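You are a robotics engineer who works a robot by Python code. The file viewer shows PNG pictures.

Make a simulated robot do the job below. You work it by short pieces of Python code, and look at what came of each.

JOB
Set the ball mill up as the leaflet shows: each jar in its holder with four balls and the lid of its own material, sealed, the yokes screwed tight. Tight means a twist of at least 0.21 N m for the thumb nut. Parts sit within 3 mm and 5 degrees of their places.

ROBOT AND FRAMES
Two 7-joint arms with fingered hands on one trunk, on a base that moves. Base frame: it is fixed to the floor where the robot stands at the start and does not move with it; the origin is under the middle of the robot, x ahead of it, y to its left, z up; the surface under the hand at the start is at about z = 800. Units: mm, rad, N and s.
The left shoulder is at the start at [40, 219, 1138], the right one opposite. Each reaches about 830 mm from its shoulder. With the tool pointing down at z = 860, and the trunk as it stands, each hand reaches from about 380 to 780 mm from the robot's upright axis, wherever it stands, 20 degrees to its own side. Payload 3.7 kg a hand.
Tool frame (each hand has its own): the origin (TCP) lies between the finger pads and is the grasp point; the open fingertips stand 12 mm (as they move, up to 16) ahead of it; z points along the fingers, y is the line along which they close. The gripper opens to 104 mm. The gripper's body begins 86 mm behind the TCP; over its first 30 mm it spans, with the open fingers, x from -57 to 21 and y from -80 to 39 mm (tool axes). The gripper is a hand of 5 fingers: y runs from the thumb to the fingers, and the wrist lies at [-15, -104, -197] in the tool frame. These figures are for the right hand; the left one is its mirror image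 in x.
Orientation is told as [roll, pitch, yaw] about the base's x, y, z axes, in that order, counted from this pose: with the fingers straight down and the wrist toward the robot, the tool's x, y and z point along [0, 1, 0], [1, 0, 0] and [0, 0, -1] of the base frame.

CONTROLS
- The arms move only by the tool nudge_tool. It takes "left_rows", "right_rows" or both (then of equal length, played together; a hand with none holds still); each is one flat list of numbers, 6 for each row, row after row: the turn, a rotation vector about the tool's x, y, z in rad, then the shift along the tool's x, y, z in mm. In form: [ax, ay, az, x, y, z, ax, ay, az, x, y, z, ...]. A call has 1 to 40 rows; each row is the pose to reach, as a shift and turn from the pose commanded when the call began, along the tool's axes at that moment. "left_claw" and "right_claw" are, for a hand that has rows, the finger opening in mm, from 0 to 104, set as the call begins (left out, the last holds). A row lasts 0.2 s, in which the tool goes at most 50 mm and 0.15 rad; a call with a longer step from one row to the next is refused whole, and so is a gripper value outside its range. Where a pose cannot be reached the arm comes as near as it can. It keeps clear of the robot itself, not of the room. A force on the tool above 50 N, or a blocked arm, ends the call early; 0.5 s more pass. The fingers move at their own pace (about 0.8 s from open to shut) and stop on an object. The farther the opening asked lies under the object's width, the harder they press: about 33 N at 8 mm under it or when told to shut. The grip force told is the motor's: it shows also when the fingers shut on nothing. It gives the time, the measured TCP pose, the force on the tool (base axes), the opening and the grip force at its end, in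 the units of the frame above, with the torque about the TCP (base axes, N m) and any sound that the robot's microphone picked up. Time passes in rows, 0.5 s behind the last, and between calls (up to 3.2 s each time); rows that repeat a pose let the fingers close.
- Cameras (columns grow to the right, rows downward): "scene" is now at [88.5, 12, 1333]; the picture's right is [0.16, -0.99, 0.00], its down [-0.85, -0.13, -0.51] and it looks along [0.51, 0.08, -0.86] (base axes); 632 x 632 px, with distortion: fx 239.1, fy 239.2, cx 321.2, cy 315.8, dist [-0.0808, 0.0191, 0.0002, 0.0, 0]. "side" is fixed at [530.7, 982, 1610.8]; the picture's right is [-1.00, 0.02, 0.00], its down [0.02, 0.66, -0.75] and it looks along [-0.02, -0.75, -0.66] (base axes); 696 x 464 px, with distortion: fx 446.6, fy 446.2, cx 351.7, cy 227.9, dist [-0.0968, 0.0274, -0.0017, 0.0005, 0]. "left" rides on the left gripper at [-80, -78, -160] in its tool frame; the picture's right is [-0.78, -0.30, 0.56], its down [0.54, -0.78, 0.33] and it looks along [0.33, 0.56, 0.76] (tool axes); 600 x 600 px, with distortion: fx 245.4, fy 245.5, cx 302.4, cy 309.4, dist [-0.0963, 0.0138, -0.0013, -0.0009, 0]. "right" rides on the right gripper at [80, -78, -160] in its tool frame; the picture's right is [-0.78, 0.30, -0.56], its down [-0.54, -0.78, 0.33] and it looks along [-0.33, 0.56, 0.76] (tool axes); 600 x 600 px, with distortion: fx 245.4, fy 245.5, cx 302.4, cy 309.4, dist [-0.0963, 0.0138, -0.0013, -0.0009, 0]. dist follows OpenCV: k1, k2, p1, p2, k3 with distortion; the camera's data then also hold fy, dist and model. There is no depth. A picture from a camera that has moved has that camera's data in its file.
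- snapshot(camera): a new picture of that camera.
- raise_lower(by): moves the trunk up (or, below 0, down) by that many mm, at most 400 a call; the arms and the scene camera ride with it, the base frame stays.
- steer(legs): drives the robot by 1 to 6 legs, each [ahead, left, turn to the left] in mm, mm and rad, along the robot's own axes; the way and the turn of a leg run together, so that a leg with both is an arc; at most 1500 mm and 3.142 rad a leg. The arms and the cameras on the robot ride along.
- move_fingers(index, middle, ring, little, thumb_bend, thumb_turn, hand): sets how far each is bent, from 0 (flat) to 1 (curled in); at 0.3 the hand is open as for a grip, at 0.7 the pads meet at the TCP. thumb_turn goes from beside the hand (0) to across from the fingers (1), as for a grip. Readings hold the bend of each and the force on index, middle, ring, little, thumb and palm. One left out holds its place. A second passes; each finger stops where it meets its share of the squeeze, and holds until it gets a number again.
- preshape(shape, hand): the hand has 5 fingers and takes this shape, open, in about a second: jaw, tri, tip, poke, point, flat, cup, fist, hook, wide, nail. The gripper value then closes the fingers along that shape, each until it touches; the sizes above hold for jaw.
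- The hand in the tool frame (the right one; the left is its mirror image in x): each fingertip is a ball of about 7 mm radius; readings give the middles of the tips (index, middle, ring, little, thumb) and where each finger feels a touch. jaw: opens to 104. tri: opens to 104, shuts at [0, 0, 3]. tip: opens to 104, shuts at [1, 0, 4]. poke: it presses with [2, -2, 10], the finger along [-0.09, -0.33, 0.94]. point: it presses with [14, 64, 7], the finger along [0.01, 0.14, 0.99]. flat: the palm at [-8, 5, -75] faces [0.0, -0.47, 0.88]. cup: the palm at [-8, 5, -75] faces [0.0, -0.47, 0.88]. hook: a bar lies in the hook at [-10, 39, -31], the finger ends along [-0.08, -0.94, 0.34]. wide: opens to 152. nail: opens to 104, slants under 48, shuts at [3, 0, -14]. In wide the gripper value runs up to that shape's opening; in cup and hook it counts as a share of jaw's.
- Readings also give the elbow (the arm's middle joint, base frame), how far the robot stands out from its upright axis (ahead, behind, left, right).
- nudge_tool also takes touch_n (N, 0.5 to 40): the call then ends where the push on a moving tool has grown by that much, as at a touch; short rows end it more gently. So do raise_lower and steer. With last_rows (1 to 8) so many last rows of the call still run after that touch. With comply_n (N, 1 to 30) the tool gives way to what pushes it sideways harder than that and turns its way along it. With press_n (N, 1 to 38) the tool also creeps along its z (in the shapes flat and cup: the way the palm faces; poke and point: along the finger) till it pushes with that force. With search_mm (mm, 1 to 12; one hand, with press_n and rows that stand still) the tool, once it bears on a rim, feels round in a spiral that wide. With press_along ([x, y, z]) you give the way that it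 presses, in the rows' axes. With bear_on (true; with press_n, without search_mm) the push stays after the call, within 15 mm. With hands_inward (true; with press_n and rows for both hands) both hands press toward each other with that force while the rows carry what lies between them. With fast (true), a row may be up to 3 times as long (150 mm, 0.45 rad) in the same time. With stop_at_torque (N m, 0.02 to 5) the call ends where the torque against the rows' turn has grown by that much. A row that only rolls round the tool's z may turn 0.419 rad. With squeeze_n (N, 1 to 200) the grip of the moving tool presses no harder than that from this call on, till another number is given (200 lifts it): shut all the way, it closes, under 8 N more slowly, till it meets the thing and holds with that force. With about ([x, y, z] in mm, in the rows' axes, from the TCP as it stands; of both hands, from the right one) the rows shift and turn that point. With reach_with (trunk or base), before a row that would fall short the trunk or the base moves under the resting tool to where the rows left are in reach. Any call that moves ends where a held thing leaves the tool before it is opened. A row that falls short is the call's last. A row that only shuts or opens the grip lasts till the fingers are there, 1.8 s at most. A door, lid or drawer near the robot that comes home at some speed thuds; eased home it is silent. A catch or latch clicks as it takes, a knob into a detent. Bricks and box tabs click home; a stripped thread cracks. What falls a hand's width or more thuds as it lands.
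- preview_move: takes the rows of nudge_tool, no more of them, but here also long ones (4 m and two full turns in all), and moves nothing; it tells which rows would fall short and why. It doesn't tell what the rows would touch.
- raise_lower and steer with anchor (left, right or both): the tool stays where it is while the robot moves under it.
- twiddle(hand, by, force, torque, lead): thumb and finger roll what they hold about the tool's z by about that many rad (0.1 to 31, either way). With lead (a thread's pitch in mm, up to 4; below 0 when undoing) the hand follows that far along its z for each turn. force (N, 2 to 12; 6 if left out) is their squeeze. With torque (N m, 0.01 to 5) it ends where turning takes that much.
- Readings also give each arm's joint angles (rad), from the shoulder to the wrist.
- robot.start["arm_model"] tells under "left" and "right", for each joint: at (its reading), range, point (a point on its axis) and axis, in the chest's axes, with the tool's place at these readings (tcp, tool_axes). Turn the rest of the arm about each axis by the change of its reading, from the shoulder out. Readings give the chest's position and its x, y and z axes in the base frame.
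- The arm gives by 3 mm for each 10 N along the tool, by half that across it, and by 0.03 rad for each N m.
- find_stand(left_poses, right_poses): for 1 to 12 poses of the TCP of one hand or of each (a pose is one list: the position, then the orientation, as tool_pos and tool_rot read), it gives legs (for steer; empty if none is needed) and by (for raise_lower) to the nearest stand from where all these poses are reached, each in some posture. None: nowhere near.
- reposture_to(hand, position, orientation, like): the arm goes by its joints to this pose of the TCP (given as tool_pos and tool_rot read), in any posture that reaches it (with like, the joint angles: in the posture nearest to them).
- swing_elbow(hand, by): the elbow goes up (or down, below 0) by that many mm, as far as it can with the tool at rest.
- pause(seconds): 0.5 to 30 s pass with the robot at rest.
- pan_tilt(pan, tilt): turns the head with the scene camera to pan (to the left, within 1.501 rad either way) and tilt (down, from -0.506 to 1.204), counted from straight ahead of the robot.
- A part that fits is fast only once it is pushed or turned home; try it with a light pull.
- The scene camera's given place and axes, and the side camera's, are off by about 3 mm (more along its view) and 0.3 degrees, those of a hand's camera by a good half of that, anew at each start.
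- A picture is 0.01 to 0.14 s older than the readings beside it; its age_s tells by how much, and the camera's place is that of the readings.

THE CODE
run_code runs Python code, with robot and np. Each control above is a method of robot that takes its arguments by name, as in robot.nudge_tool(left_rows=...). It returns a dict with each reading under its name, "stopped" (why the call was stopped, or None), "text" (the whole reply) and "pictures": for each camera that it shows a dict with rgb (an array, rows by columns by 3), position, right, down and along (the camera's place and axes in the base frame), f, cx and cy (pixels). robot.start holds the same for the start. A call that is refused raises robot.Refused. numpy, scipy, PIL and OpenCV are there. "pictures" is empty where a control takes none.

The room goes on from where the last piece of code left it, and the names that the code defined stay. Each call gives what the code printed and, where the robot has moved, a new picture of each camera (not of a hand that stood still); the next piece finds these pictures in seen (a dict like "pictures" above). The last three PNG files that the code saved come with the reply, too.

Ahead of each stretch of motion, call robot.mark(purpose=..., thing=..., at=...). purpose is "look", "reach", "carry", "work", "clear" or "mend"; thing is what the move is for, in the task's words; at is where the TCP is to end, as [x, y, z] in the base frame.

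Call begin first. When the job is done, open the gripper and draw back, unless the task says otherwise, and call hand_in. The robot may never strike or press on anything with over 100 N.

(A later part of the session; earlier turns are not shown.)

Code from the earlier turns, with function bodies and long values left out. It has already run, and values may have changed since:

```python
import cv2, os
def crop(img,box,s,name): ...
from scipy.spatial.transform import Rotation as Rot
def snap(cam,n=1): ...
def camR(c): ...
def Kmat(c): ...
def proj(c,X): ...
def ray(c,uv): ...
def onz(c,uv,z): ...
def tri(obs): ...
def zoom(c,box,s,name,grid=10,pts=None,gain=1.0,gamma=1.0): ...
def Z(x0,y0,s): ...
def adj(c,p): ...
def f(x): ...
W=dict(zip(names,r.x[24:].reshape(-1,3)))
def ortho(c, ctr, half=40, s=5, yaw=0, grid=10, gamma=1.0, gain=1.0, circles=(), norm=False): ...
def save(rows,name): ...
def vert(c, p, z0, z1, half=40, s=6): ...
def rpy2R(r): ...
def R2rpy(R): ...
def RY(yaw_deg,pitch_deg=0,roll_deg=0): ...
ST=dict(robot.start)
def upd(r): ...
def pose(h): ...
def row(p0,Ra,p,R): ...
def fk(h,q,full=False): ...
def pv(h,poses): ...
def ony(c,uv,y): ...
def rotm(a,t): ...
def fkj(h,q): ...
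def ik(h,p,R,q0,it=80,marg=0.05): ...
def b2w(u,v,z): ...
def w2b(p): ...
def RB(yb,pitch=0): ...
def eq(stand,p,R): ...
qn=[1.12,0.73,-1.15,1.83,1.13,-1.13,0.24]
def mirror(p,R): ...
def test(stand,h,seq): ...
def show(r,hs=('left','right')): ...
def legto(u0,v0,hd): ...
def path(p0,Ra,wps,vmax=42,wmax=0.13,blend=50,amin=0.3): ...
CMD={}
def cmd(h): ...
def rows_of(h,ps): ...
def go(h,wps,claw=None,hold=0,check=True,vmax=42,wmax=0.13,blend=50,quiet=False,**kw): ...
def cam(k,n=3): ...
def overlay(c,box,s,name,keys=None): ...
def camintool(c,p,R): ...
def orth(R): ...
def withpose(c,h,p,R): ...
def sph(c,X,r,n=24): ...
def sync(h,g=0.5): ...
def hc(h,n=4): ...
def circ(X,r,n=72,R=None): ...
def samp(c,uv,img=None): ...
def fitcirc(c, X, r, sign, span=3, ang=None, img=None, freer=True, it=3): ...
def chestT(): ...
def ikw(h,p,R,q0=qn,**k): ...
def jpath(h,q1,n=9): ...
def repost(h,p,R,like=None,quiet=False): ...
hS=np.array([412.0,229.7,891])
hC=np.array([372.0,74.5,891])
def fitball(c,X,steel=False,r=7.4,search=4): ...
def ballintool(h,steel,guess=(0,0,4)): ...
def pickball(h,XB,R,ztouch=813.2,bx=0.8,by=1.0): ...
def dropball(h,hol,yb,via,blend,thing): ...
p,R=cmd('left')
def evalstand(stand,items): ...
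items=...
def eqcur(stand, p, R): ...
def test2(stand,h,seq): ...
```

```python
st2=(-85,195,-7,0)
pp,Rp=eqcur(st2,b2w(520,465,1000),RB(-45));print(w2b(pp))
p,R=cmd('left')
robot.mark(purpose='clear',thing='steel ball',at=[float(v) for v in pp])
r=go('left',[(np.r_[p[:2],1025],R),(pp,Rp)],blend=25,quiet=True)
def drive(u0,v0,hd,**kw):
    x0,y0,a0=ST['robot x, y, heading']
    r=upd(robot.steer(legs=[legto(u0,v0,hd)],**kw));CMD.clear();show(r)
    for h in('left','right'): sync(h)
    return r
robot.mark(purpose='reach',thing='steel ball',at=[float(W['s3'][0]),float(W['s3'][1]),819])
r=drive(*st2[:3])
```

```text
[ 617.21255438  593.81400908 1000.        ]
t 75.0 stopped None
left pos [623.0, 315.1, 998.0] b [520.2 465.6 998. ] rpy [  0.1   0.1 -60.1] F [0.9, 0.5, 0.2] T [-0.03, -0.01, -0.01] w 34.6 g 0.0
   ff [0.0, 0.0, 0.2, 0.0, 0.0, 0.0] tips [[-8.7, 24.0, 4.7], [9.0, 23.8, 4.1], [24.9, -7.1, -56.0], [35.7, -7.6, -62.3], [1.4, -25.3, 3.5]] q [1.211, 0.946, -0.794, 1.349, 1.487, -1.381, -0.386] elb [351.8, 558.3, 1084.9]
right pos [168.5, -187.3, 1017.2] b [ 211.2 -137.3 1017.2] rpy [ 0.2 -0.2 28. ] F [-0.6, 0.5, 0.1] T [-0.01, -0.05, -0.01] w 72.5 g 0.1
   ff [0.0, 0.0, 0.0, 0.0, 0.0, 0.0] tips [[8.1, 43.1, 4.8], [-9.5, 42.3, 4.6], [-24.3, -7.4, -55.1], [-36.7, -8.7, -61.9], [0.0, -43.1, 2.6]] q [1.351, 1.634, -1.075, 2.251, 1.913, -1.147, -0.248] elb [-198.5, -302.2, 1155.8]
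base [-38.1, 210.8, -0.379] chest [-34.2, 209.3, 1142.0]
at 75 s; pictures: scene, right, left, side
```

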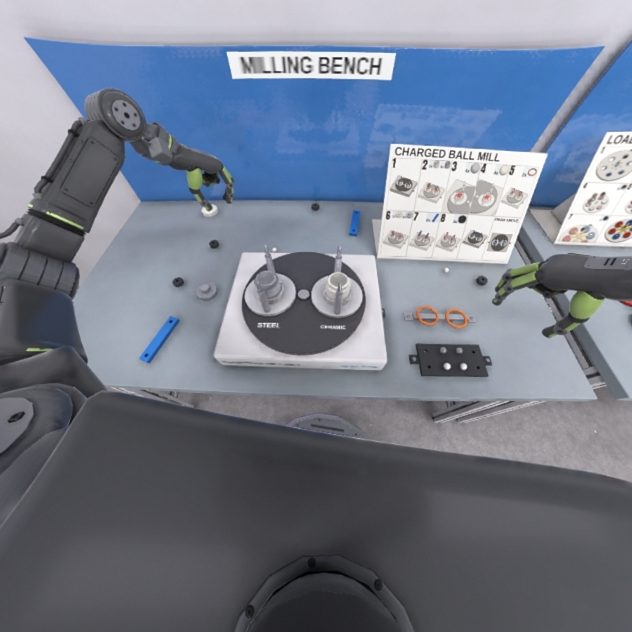

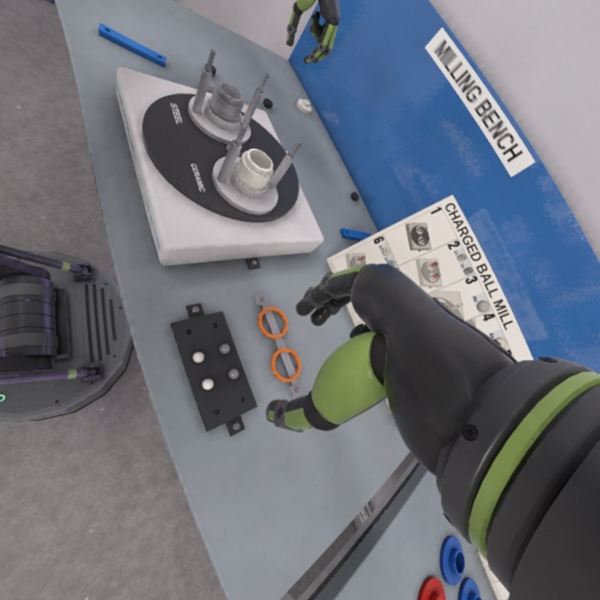

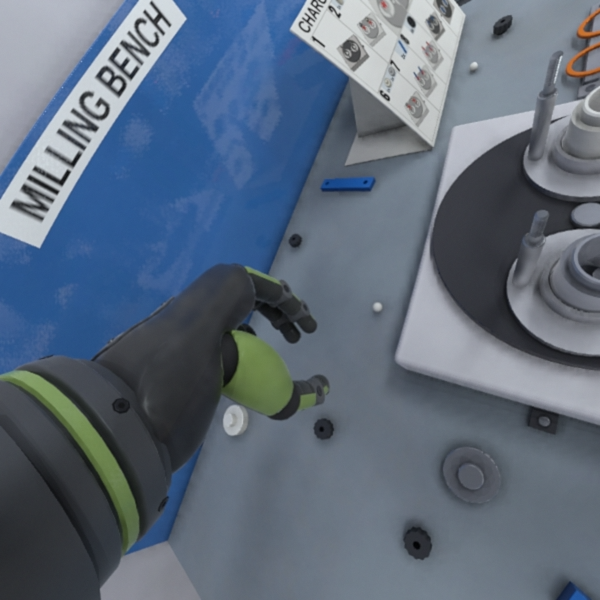

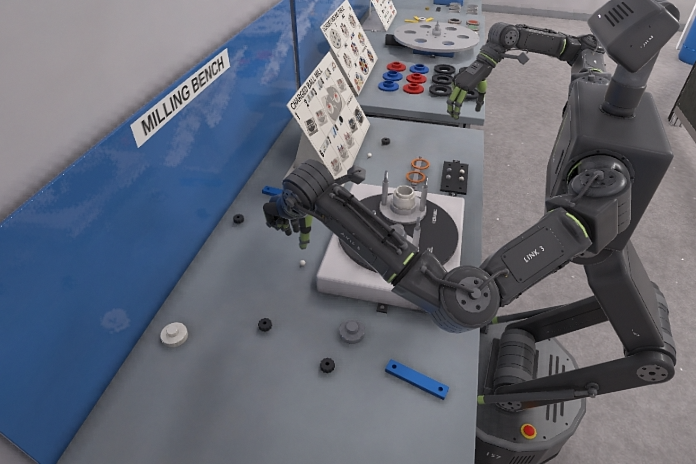

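```python
R1=RB(55)
r=go('right',[(np.r_[W['s3'][:2],850],R1)],claw=32)
sync('right',0.6);c=hc('right')
XB,sc_,im=fitball(c,W['s3'],True);print(cmd('right')[0],XB,sc_)
ims=[im]
for k in ('c3','c4'):
    X,s_,im=fitball(c,W[k],False);print(k,X-W[k]);ims.append(im)
save(ims,'a.png')
```

```text
t 77.4 stopped None
  > right joints allow a turn about the tool's z of: [1.047, -3.142]
right pos [199.9, -149.7, 851.9] b [231.8 -92.9 851.9] rpy [-0.1  0.1 39.6] F [0.4, 1.5, 0.6] T [0.0, -0.01, 0.04] w 33.6 g 0.0
   ff [0.0, 0.0, 0.1, 0.1, 0.0, 0.0] tips [[8.7, 23.0, 3.6], [-7.9, 22.5, 3.8], [-24.3, -7.4, -55.1], [-36.2, -8.1, -61.3], [-0.8, -24.3, 2.7]] q [1.018, 1.433, -1.33, 2.192, 1.592, -0.759, -0.438] elb [-146.6, -317.6, 1114.3]
base [-38.0, 210.8, -0.379] chest [-34.2, 209.0, 1141.2]
sync [-0.1 -0.6  1.4] [-0.05 -0.   -0.29]
[ 199.48512737 -149.68646076  850.81416672] [ 197.45071989 -148.00867258  814.52827669] 0.972542
c3 [-0.2626301  -0.46881507  0.        ]
c4 [ 0.40650247 -0.25859407  0.        ]
at 77 s; pictures: scene, right, side, a.png
```

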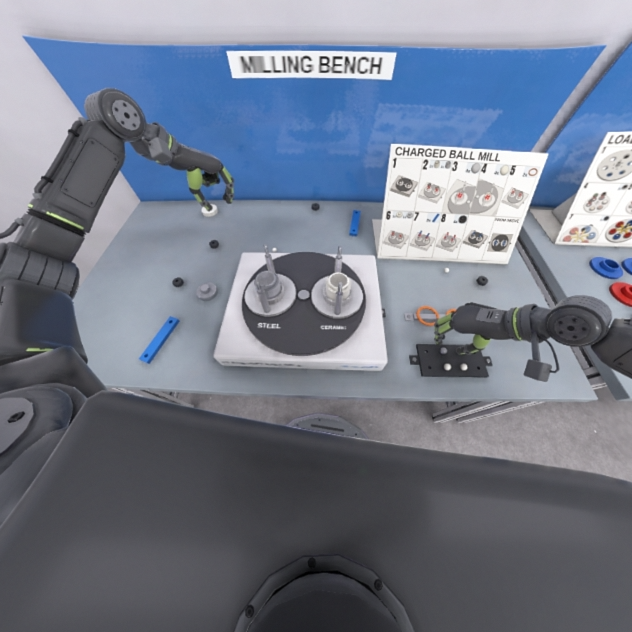

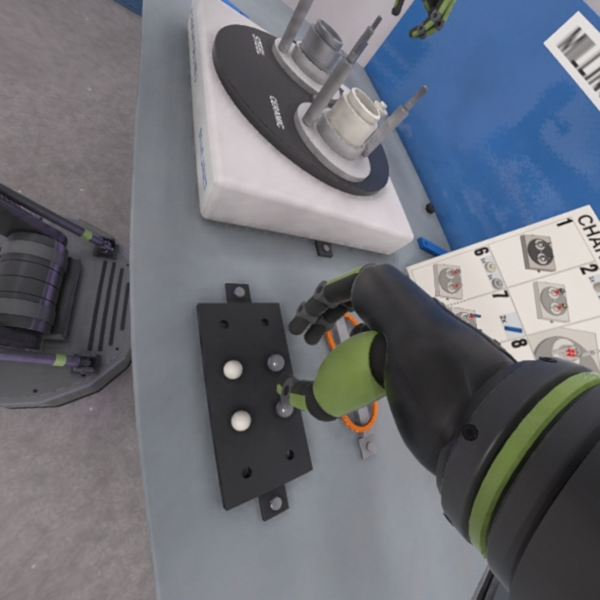

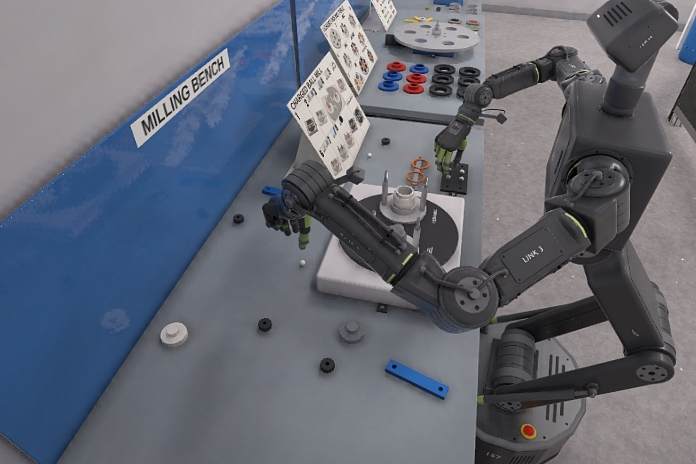

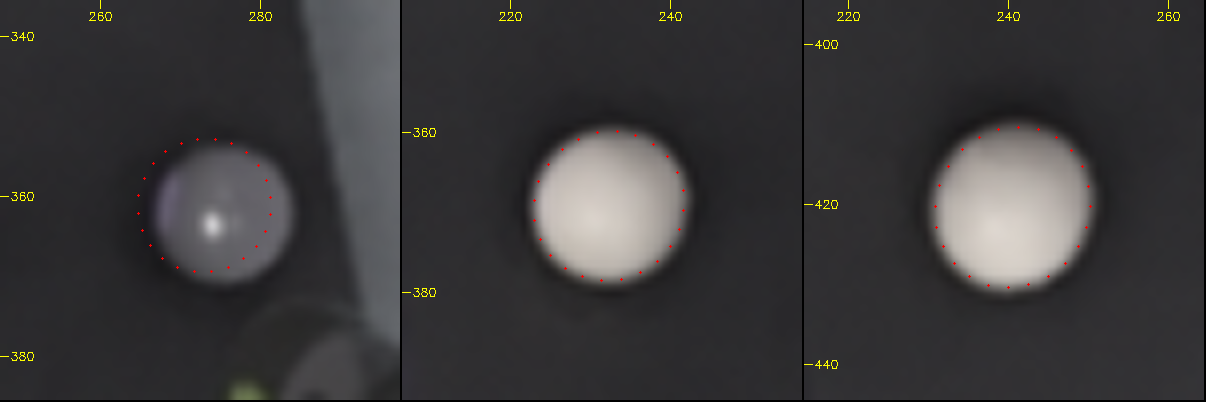

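```python
XB,sc_,im=fitball(c,W['s3'],False,r=7.8);print(XB-W['s3'])
assert np.linalg.norm(XB-W['s3'])<2
r=pickball('right',XB,R1,ztouch=819,bx=0.0)
```

```text
[-0.15864335 -0.53835803  0.        ]
touch True [197.4, -149.4, 820.2] [0.2, 0.1, 0.0, 0.0, 0.1, 0.1]
t 81.6 stopped None
  > right joints allow a turn about the tool's z of: [2.618, -3.142]
right pos [196.9, -150.0, 820.4] b [229.  -93.9 820.4] rpy [-0.1 -0.1 40.2] F [0.5, -0.2, 1.1] T [-0.01, 0.0, -0.03] w 8.4 g 5.4
   ff [1.9, 2.8, 0.1, 0.0, 4.0, 0.0] tips [[7.2, 10.1, 3.3], [-9.0, 9.0, 4.1], [-25.2, -7.2, -63.2], [-35.9, -6.2, -68.5], [0.0, -13.0, 3.3]] q [0.955, 1.407, -1.363, 2.149, 1.553, -0.691, -0.478] elb [-139.1, -317.8, 1103.0]
    right_mean force [-0.15, 0.29, 0.44]
    right_touch [[5.4, 6.0, 5.8], [-5.2, 5.5, 4.2], None, None, [-0.3, -7.2, 3.8]]
base [-38.0, 210.8, -0.379] chest [-34.2, 209.1, 1141.2]
at 82 s; pictures: scene, right, side, a.png
```

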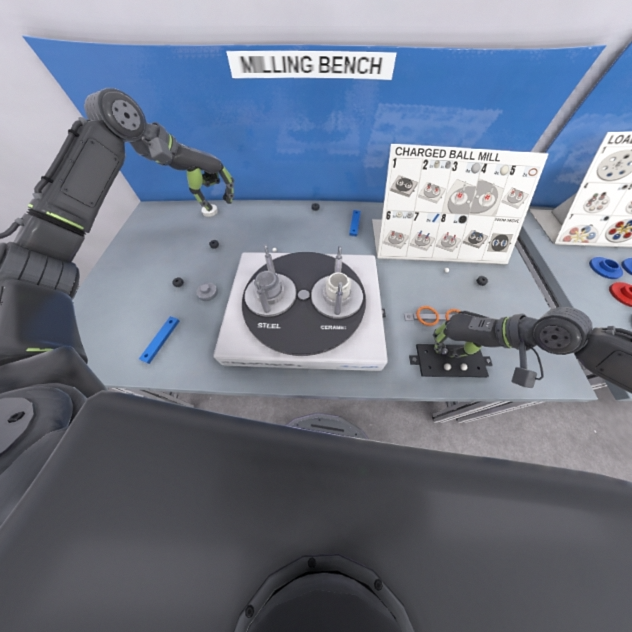

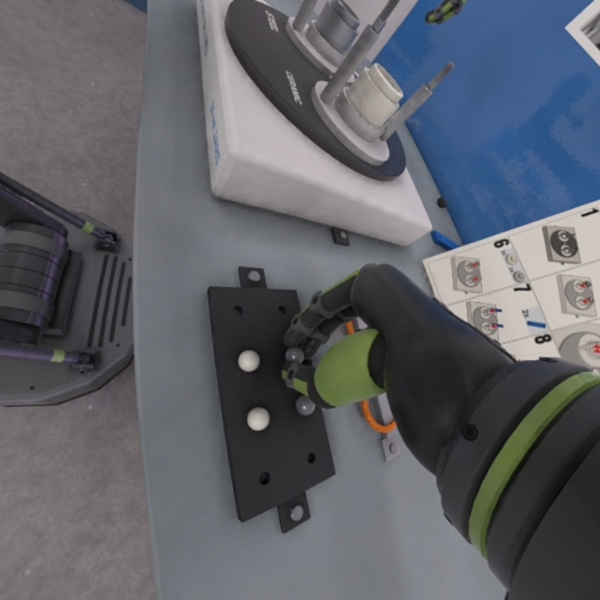

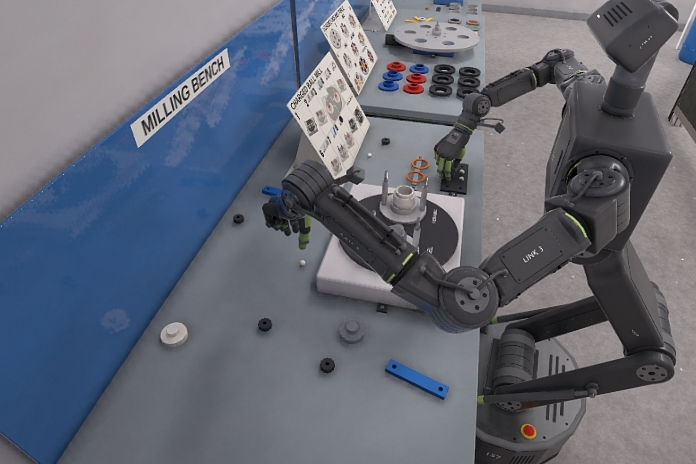

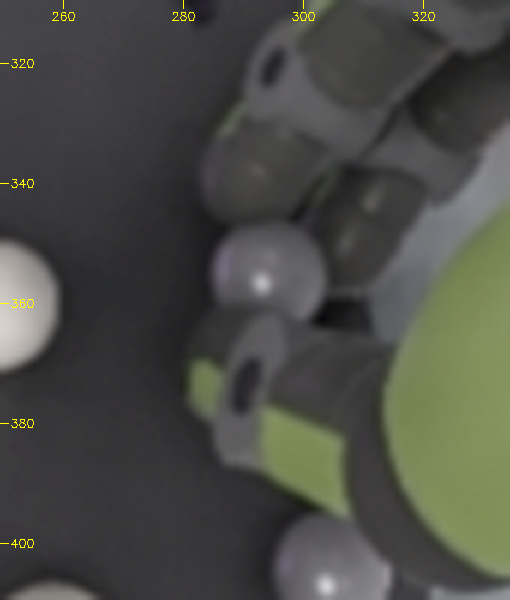

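```python
p,R=cmd('right')
dropball('right',hS,105,[(p+[0,0,80],R),(b2w(290,60,1025),RB(80))],[30,70],'steel ball')
print(ST['right_elbow'],w2b(np.array(ST['right_elbow'])),ST['right_joint angles'])
```

```text
sync [ 0.1  0.1 -2.7] [0.14 0.07 0.06]
stopped None ff [2.8, 3.5, 0.0, 0.1, 4.8, 0.1] w 9.1 F [1.1, 0.6, 0.1] jar-tool [ -2.    1.3 -11.9] (np.float64(0.5067061735317235), np.int64(76))
[]
[226.4, -90.2, 1127.4] [ 242.03108494  -28.52987772 1127.4       ] [1.517, -0.051, -1.494, 1.236, 1.922, -1.129, -0.759]
at 88 s; pictures: scene, right, side, a.png
```

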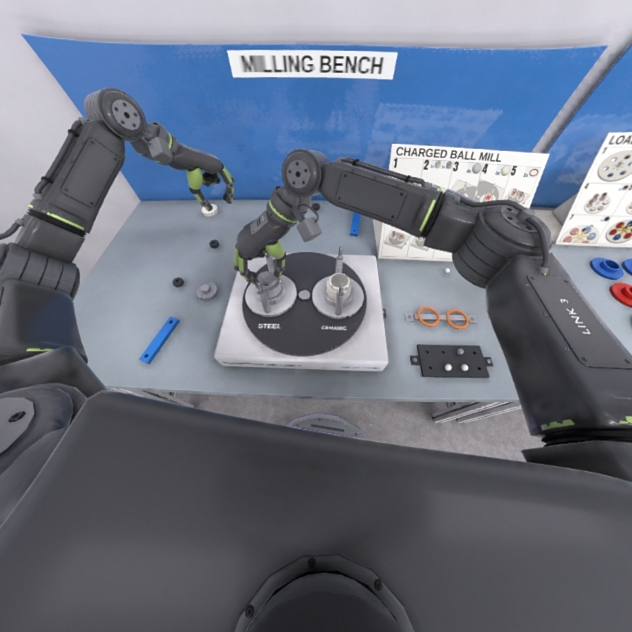

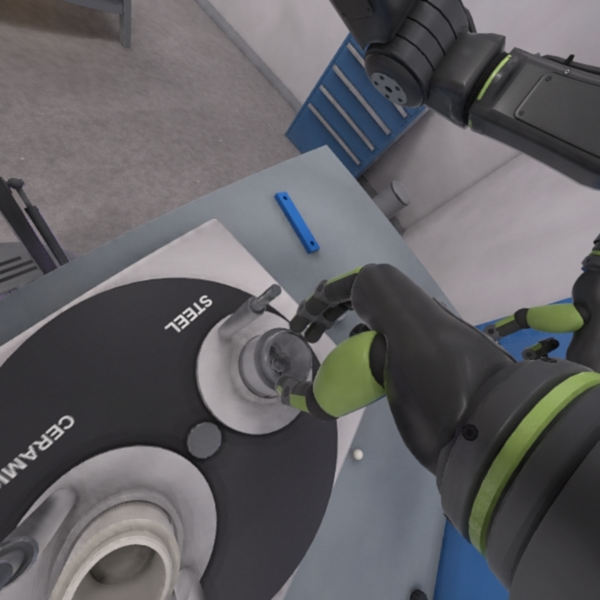

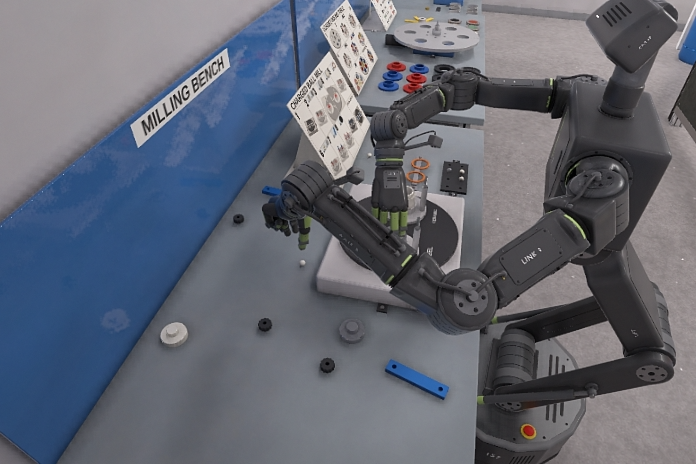

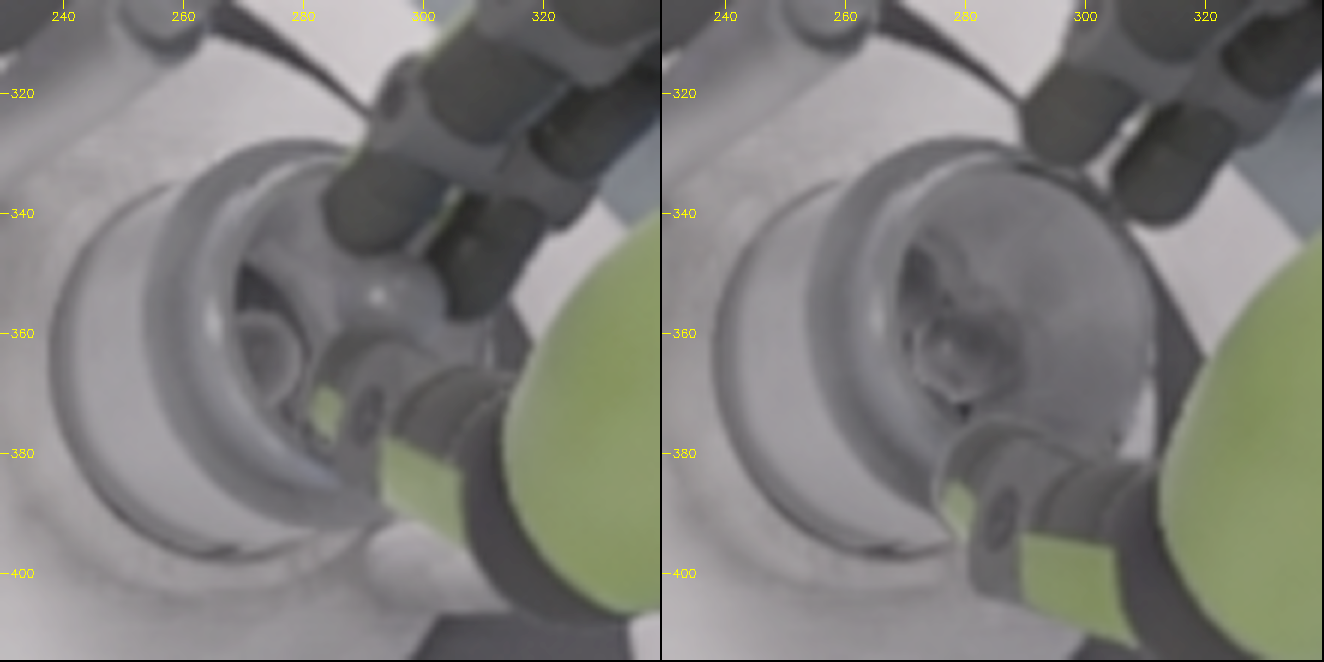

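```python
c=hc('right',10);l=hc('left',6);s=cam('scene',8)
for z in (890,895,900,905,910):
    X=onz(c,(280.3,362.8),z);print(z,(X-hS)[:2].round(1),np.linalg.norm((X-hS)[:2]).round(1))
for z in (886,890,895):
    X=onz(c,(272,364.5),z);print('before',z,(X-hS)[:2].round(1),np.linalg.norm((X-hS)[:2]).round(1))
u=proj(s,np.r_[hS[:2],925])[0]
def stretch(im):
    lo,hi=np.percentile(im,0.5),np.percentile(im,99);return np.clip((im-lo)/(hi-lo)*255,0,255).astype(np.uint8)
save([stretch(zoom(c,(255,325,320,395),10,None,20)),stretch(zoom(l,(540,215,600,320),7,None,20)),stretch(zoom(s,(u[0]-18,u[1]-18,u[0]+18,u[1]+18),12,None,20))],'a.png')
```

```text
890 [12.1  8.8] 15.0
895 [10.   6.8] 12.1
900 [7.8 4.8] 9.2
905 [5.7 2.7] 6.3
910 [3.5 0.7] 3.6
before 886 [6.2 4.6] 7.7
before 890 [4.6 3.1] 5.6
before 895 [2.6 1.2] 2.9
at 88 s; pictures: a.png
```

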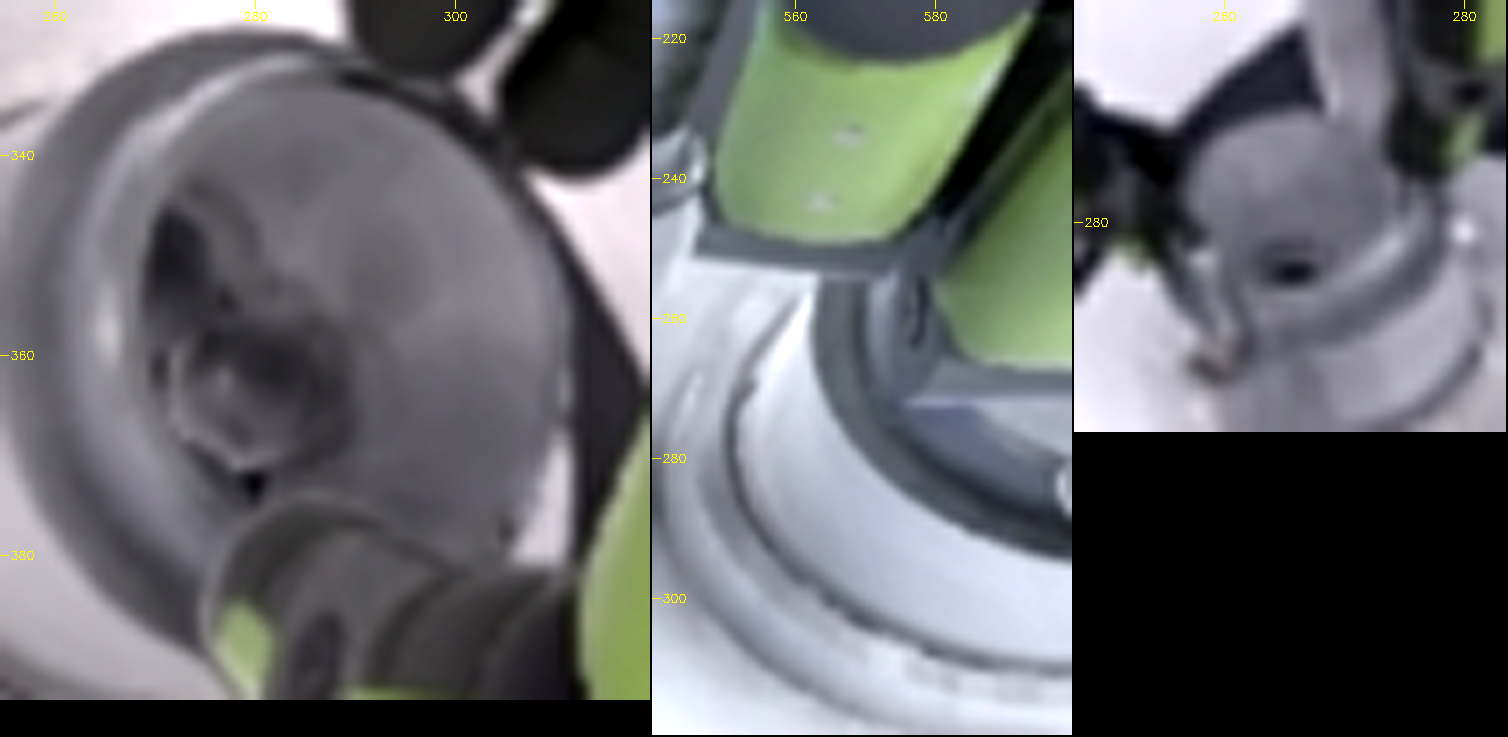

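```python
def fetch(h,key,yb,via,blend,thing,steel=False,dz=35,r_=7.8):
    p,R=cmd(h);X=W[key]
    robot.mark(purpose='reach',thing=thing,at=[float(X[0]),float(X[1]),float(X[2]+5)])
    R1=RB(yb)
    r=go(h,via+[(X+[0,0,dz+45],R1),(X+[0,0,dz],R1)],blend=blend+[30],quiet=True)
    sync(h,0.6);c=hc(h)
    XB,sc_,im=fitball(c,X,steel,r=r_);print(r['stopped'],'ball-map',(XB-X).round(1),sc_,'w',r[h+'_width'],'q',r[h+'_joint angles'])
    save([im],'b.png')
    assert r['stopped'] is None and np.linalg.norm(XB-X)<3.5
    return XB,R1
p,R=cmd('right')
XB,R1=fetch('right','s4',55,[(np.r_[p[:2],1025],R),(b2w(290,40,1025),RB(80))],[25,70],'steel ball')
r=pickball('right',XB,R1,ztouch=819.5,bx=0.0)
```

```text
sync [-0.8 -0.1  0.7] [0.19 0.03 0.06]
None ball-map [1.1 0.7 0. ] 46.770164 w 35.3 q [1.276, 1.504, -1.607, 2.103, 1.787, -0.742, -0.681]
touch True [187.6, -188.8, 819.2] [0.1, 0.1, 0.0, 0.1, 0.4, 0.0]
t 96.7 stopped None
  > right joints allow a turn about the tool's z of: [0.349, -2.967]
right pos [190.2, -188.0, 821.0] b [ 232.4 -132.4  821. ] rpy [ 0.2 -0.1 40. ] F [-0.1, 0.2, 1.2] T [0.0, 0.04, 0.02] w 11.0 g 6.8
   ff [3.0, 1.6, 0.1, 0.1, 4.0, 0.0] tips [[7.4, 10.7, 3.6], [-8.3, 8.3, 3.2], [-24.7, -6.9, -59.8], [-36.1, -7.9, -65.2], [-0.1, -11.9, 2.2]] q [1.213, 1.464, -1.639, 2.059, 1.761, -0.663, -0.71] elb [-148.2, -317.5, 1125.2]
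    right_mean force [0.01, -0.02, 0.14]
    right_touch [[4.1, 6.7, 3.6], [-5.1, 4.9, 3.9], None, None, [1.2, -8.0, 4.5]]
base [-38.0, 210.8, -0.378] chest [-33.2, 209.8, 1143.0]
at 97 s; pictures: scene, right, side, b.png, a.png
```

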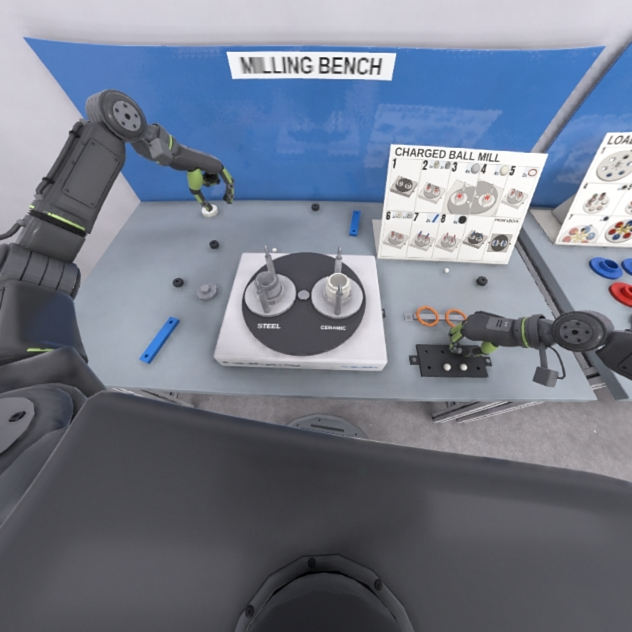

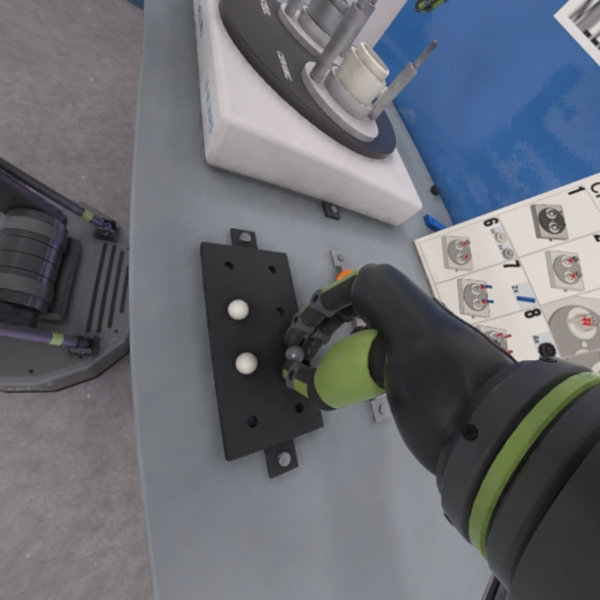

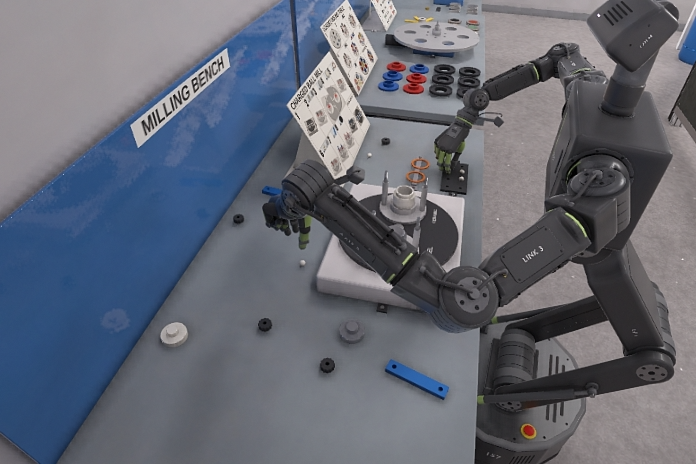

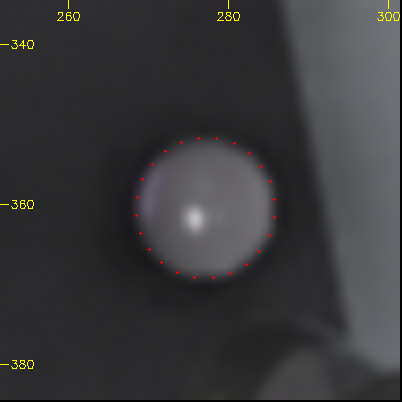

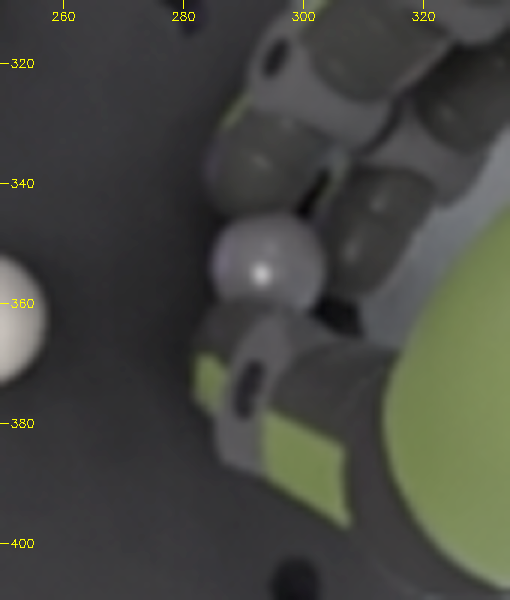

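```python
p,R=cmd('right')
dropball('right',hS,105,[(p+[0,0,80],R),(b2w(290,60,1025),RB(80))],[30,70],'steel ball')
```

```text
sync [ 2.6 -0.4 -2.4] [-0.31 -0.14 -0.14]
stopped None ff [4.6, 3.0, 0.0, 0.0, 4.7, 0.1] w 8.1 F [0.4, 0.2, 0.6] jar-tool [ -3.    1.6 -12.1] (np.float64(0.5465073869790764), np.int64(67))
[]
at 103 s; pictures: scene, right, side, a.png
```

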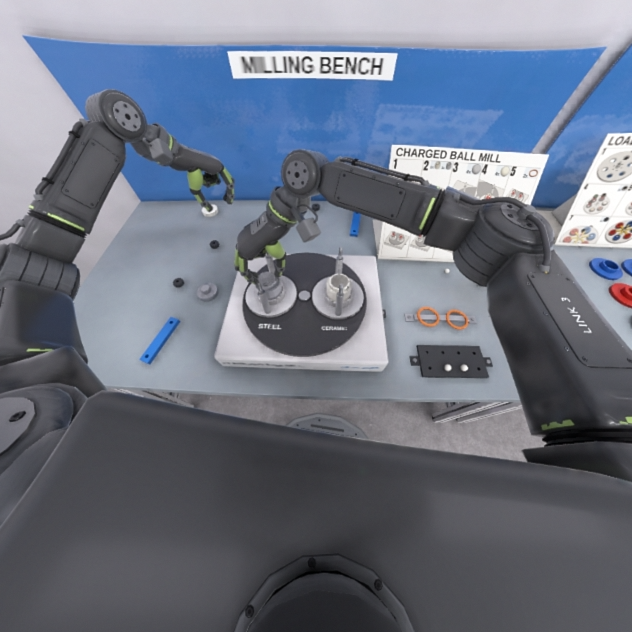

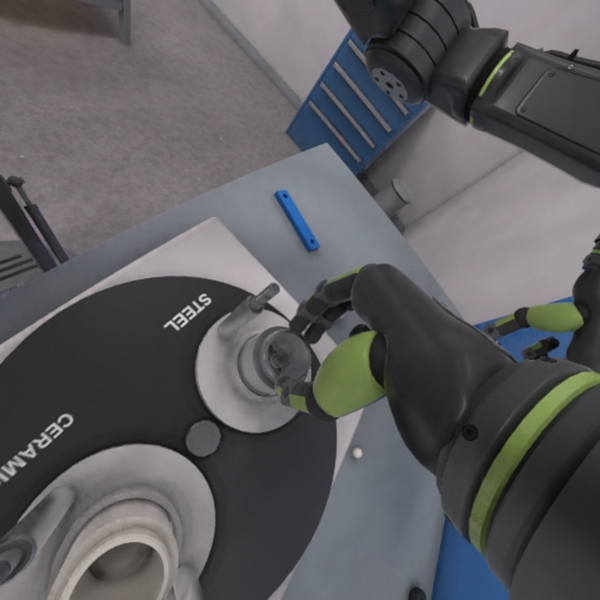

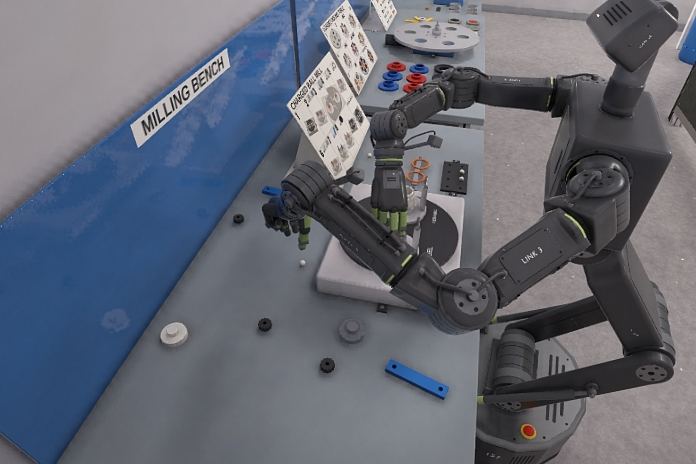

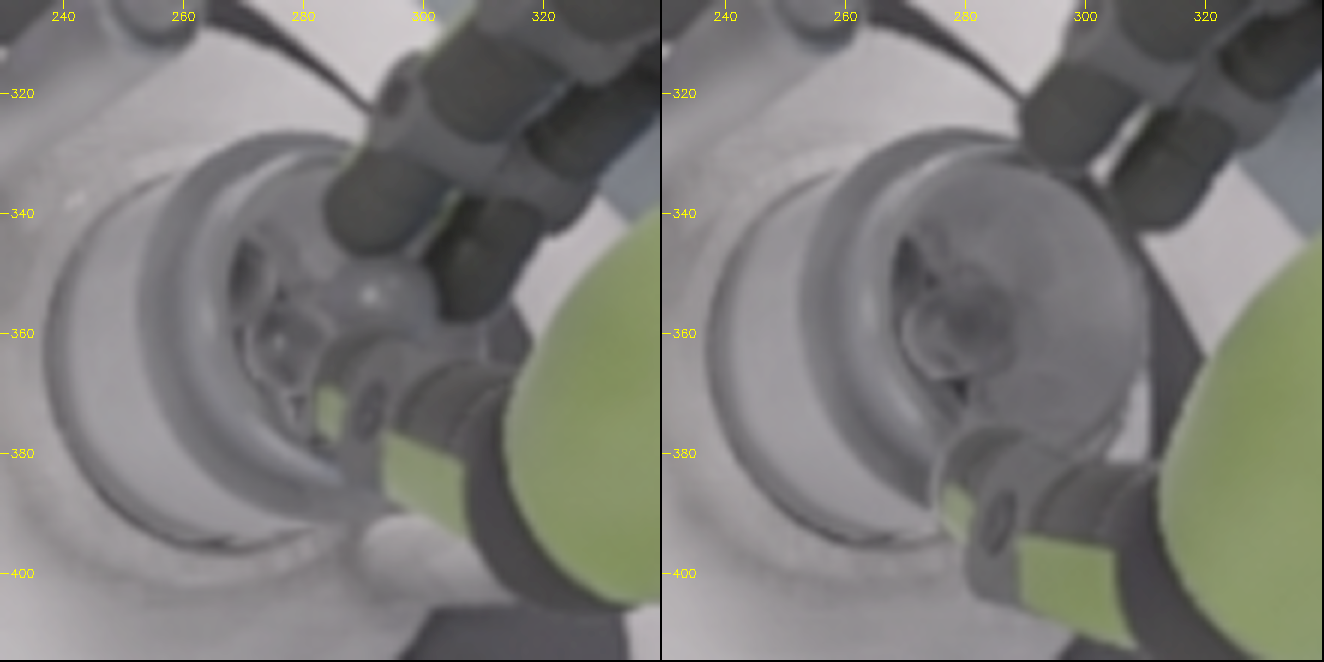

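```python
p,R=cmd('right')
XB,R1=fetch('right','c3',60,[(np.r_[p[:2],1025],R),(b2w(280,40,1025),RB(80))],[25,70],'ceramic ball')
r=pickball('right',XB,R1,ztouch=819.5,bx=0.3)
os.replace('a.png','c.png')
W['c1'][2]=809
XB,R1=fetch('left','c1',-45,[],[],'ceramic ball',dz=38)
print(w2b(np.array(ST['left_elbow'])))
```

```text
sync [-0.4  0.7  0.3] [0.02 0.01 0.18]
None ball-map [0.3 0.6 0. ] 81.29559 w 35.7 q [1.243, 1.531, -1.627, 2.271, 1.663, -0.714, -0.597]
touch True [159.8, -139.7, 819.6] [0.1, 0.0, 0.0, 0.1, 0.1, 0.1]
t 112.0 stopped None
  > right joints allow a turn about the tool's z of: [0.873, -3.316]
right pos [159.5, -137.9, 821.4] b [189.8 -91.9 821.4] rpy [ 0.   0.  44.6] F [-0.1, -0.2, 1.2] T [0.05, -0.01, 0.04] w 10.9 g 7.5
   ff [2.6, 3.0, 0.0, 0.0, 4.6, 0.0] tips [[8.1, 9.1, 4.3], [-8.7, 9.7, 2.9], [-24.5, -4.9, -62.6], [-37.7, -6.5, -68.4], [-0.6, -12.6, 2.3]] q [1.176, 1.494, -1.665, 2.231, 1.602, -0.63, -0.6] elb [-164.1, -317.8, 1125.3]
    right_mean force [0.06, -0.29, 0.43]
    right_touch [[4.2, 5.9, 4.4], [-5.0, 6.7, 4.0], None, None, [0.0, -7.4, 3.2]]
base [-38.0, 210.8, -0.379] chest [-33.6, 209.0, 1145.4]
sync [-0.4  1.2 -0.8] [ 0.02  0.02 -0.1 ]
None ball-map [ 0.2 -1.   0. ] 42.6868 w 34.6 q [1.012, 0.674, -0.883, 1.201, 1.272, -1.073, -0.361]
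[ 223.60826232  563.37045984 1020.        ]
at 114 s; pictures: scene, right, left, side, c.png, b.png
```

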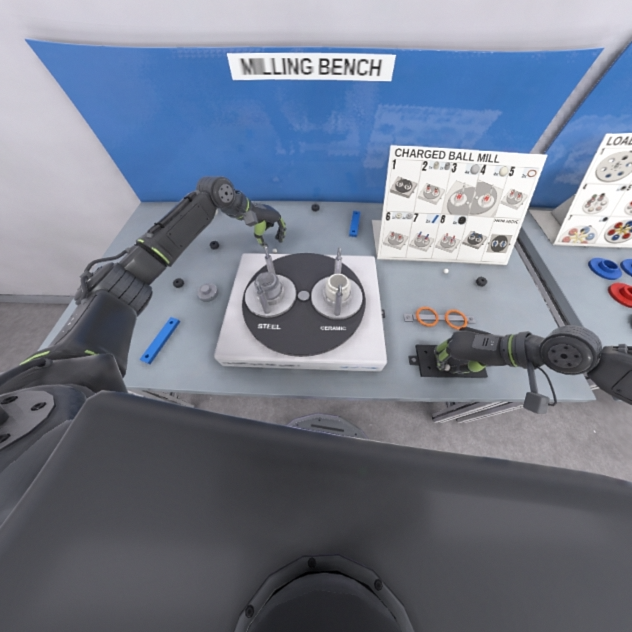

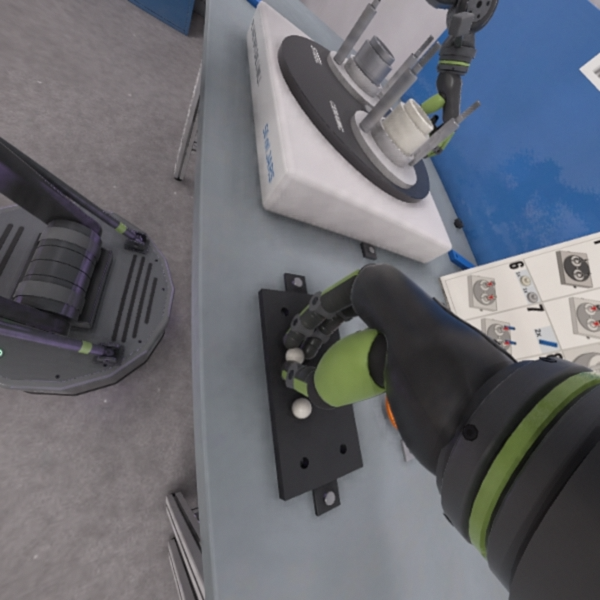

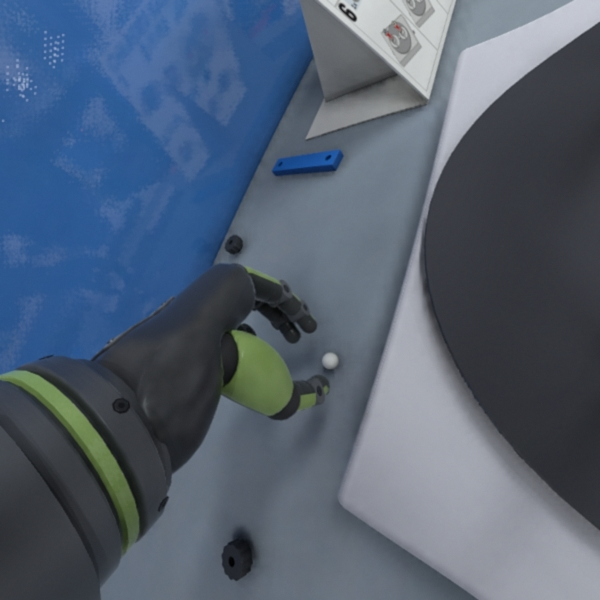

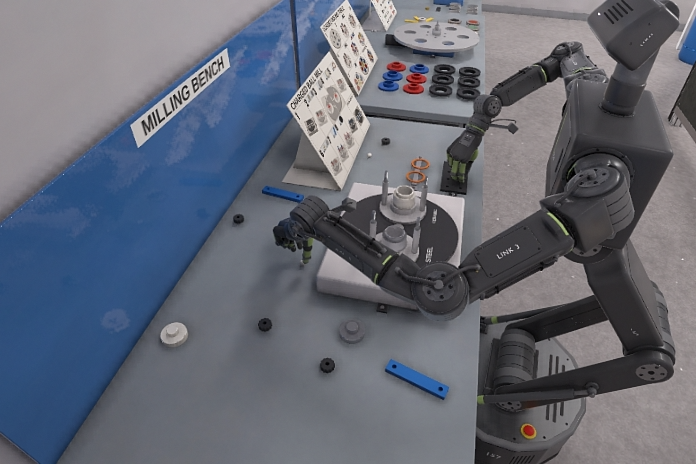

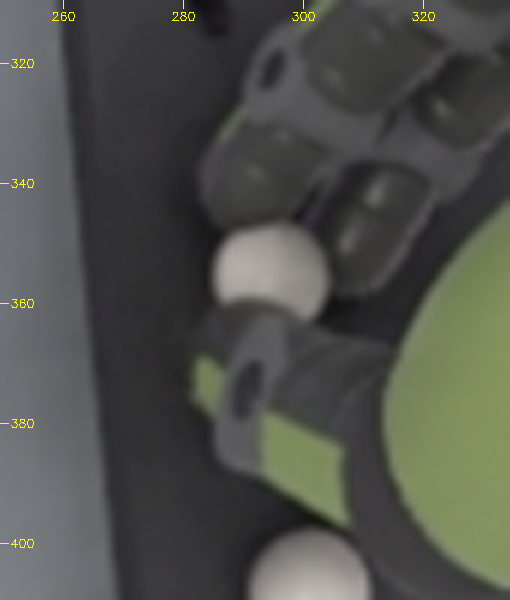

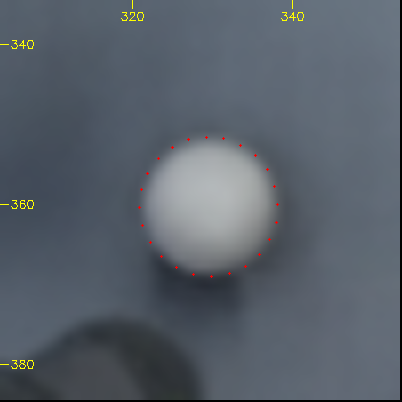

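```python
r=pickball('left',XB,R1)
os.replace('a.png','c.png')
ff=r['left_finger forces'];assert ff[4]>2.5 and ff[0]>1 and ff[1]>1
p,R=cmd('left')
dropball('left',hC,-105,[(p+[0,0,150],R),(b2w(490,280,1025),RB(-70))],[40,60],'ceramic ball')
c=hc('left',8);u=proj(c,np.r_[hS[:2],915])[0];print(u)
save([stretch(zoom(c,(u[0]-70,u[1]-70,u[0]+70,u[1]+70),6,None,20))],'b.png')
```

```text
touch True [629.7, 203.5, 812.2] [0.3, 0.0, 0.0, 0.1, 0.2, 0.1]
t 118.2 stopped None
  > left joints allow a turn about the tool's z of: [0.698, -2.443]
left pos [630.7, 202.9, 812.3] b [556.7 359.2 812.3] rpy [  0.1   0.1 -60.1] F [0.1, -0.2, 0.3] T [0.02, 0.0, 0.03] w 11.8 g 4.7
   ff [1.8, 2.6, 0.0, 0.0, 3.6, 0.0] tips [[-8.5, 10.1, 3.1], [9.0, 12.1, 3.3], [25.1, -7.3, -60.0], [35.9, -7.1, -66.3], [-0.2, -12.0, 1.9]] q [0.965, 0.644, -0.887, 1.152, 1.26, -1.014, -0.401] elb [359.4, 481.3, 1006.5]
    left_mean force [0.19, 0.09, 0.68]
    left_touch [[-3.5, 6.1, 4.3], [6.7, 6.6, 3.6], None, None, [-0.4, -5.9, 2.8]]
base [-38.0, 210.8, -0.379] chest [-33.1, 208.2, 1146.3]
sync [-0.4  0.9 -1.6] [-0.26 -0.12  0.13]
stopped None ff [1.2, 1.8, 0.0, 0.1, 2.6, 0.0] w 12.3 F [-0.4, -0.3, -0.1] jar-tool [ -0.6  -1.3 -12.6] (np.float64(0.1717872595969041), np.int64(71))
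[]
[481.1956915  567.21967555]
at 124 s; pictures: scene, left, side, c.png, a.png, b.png
```

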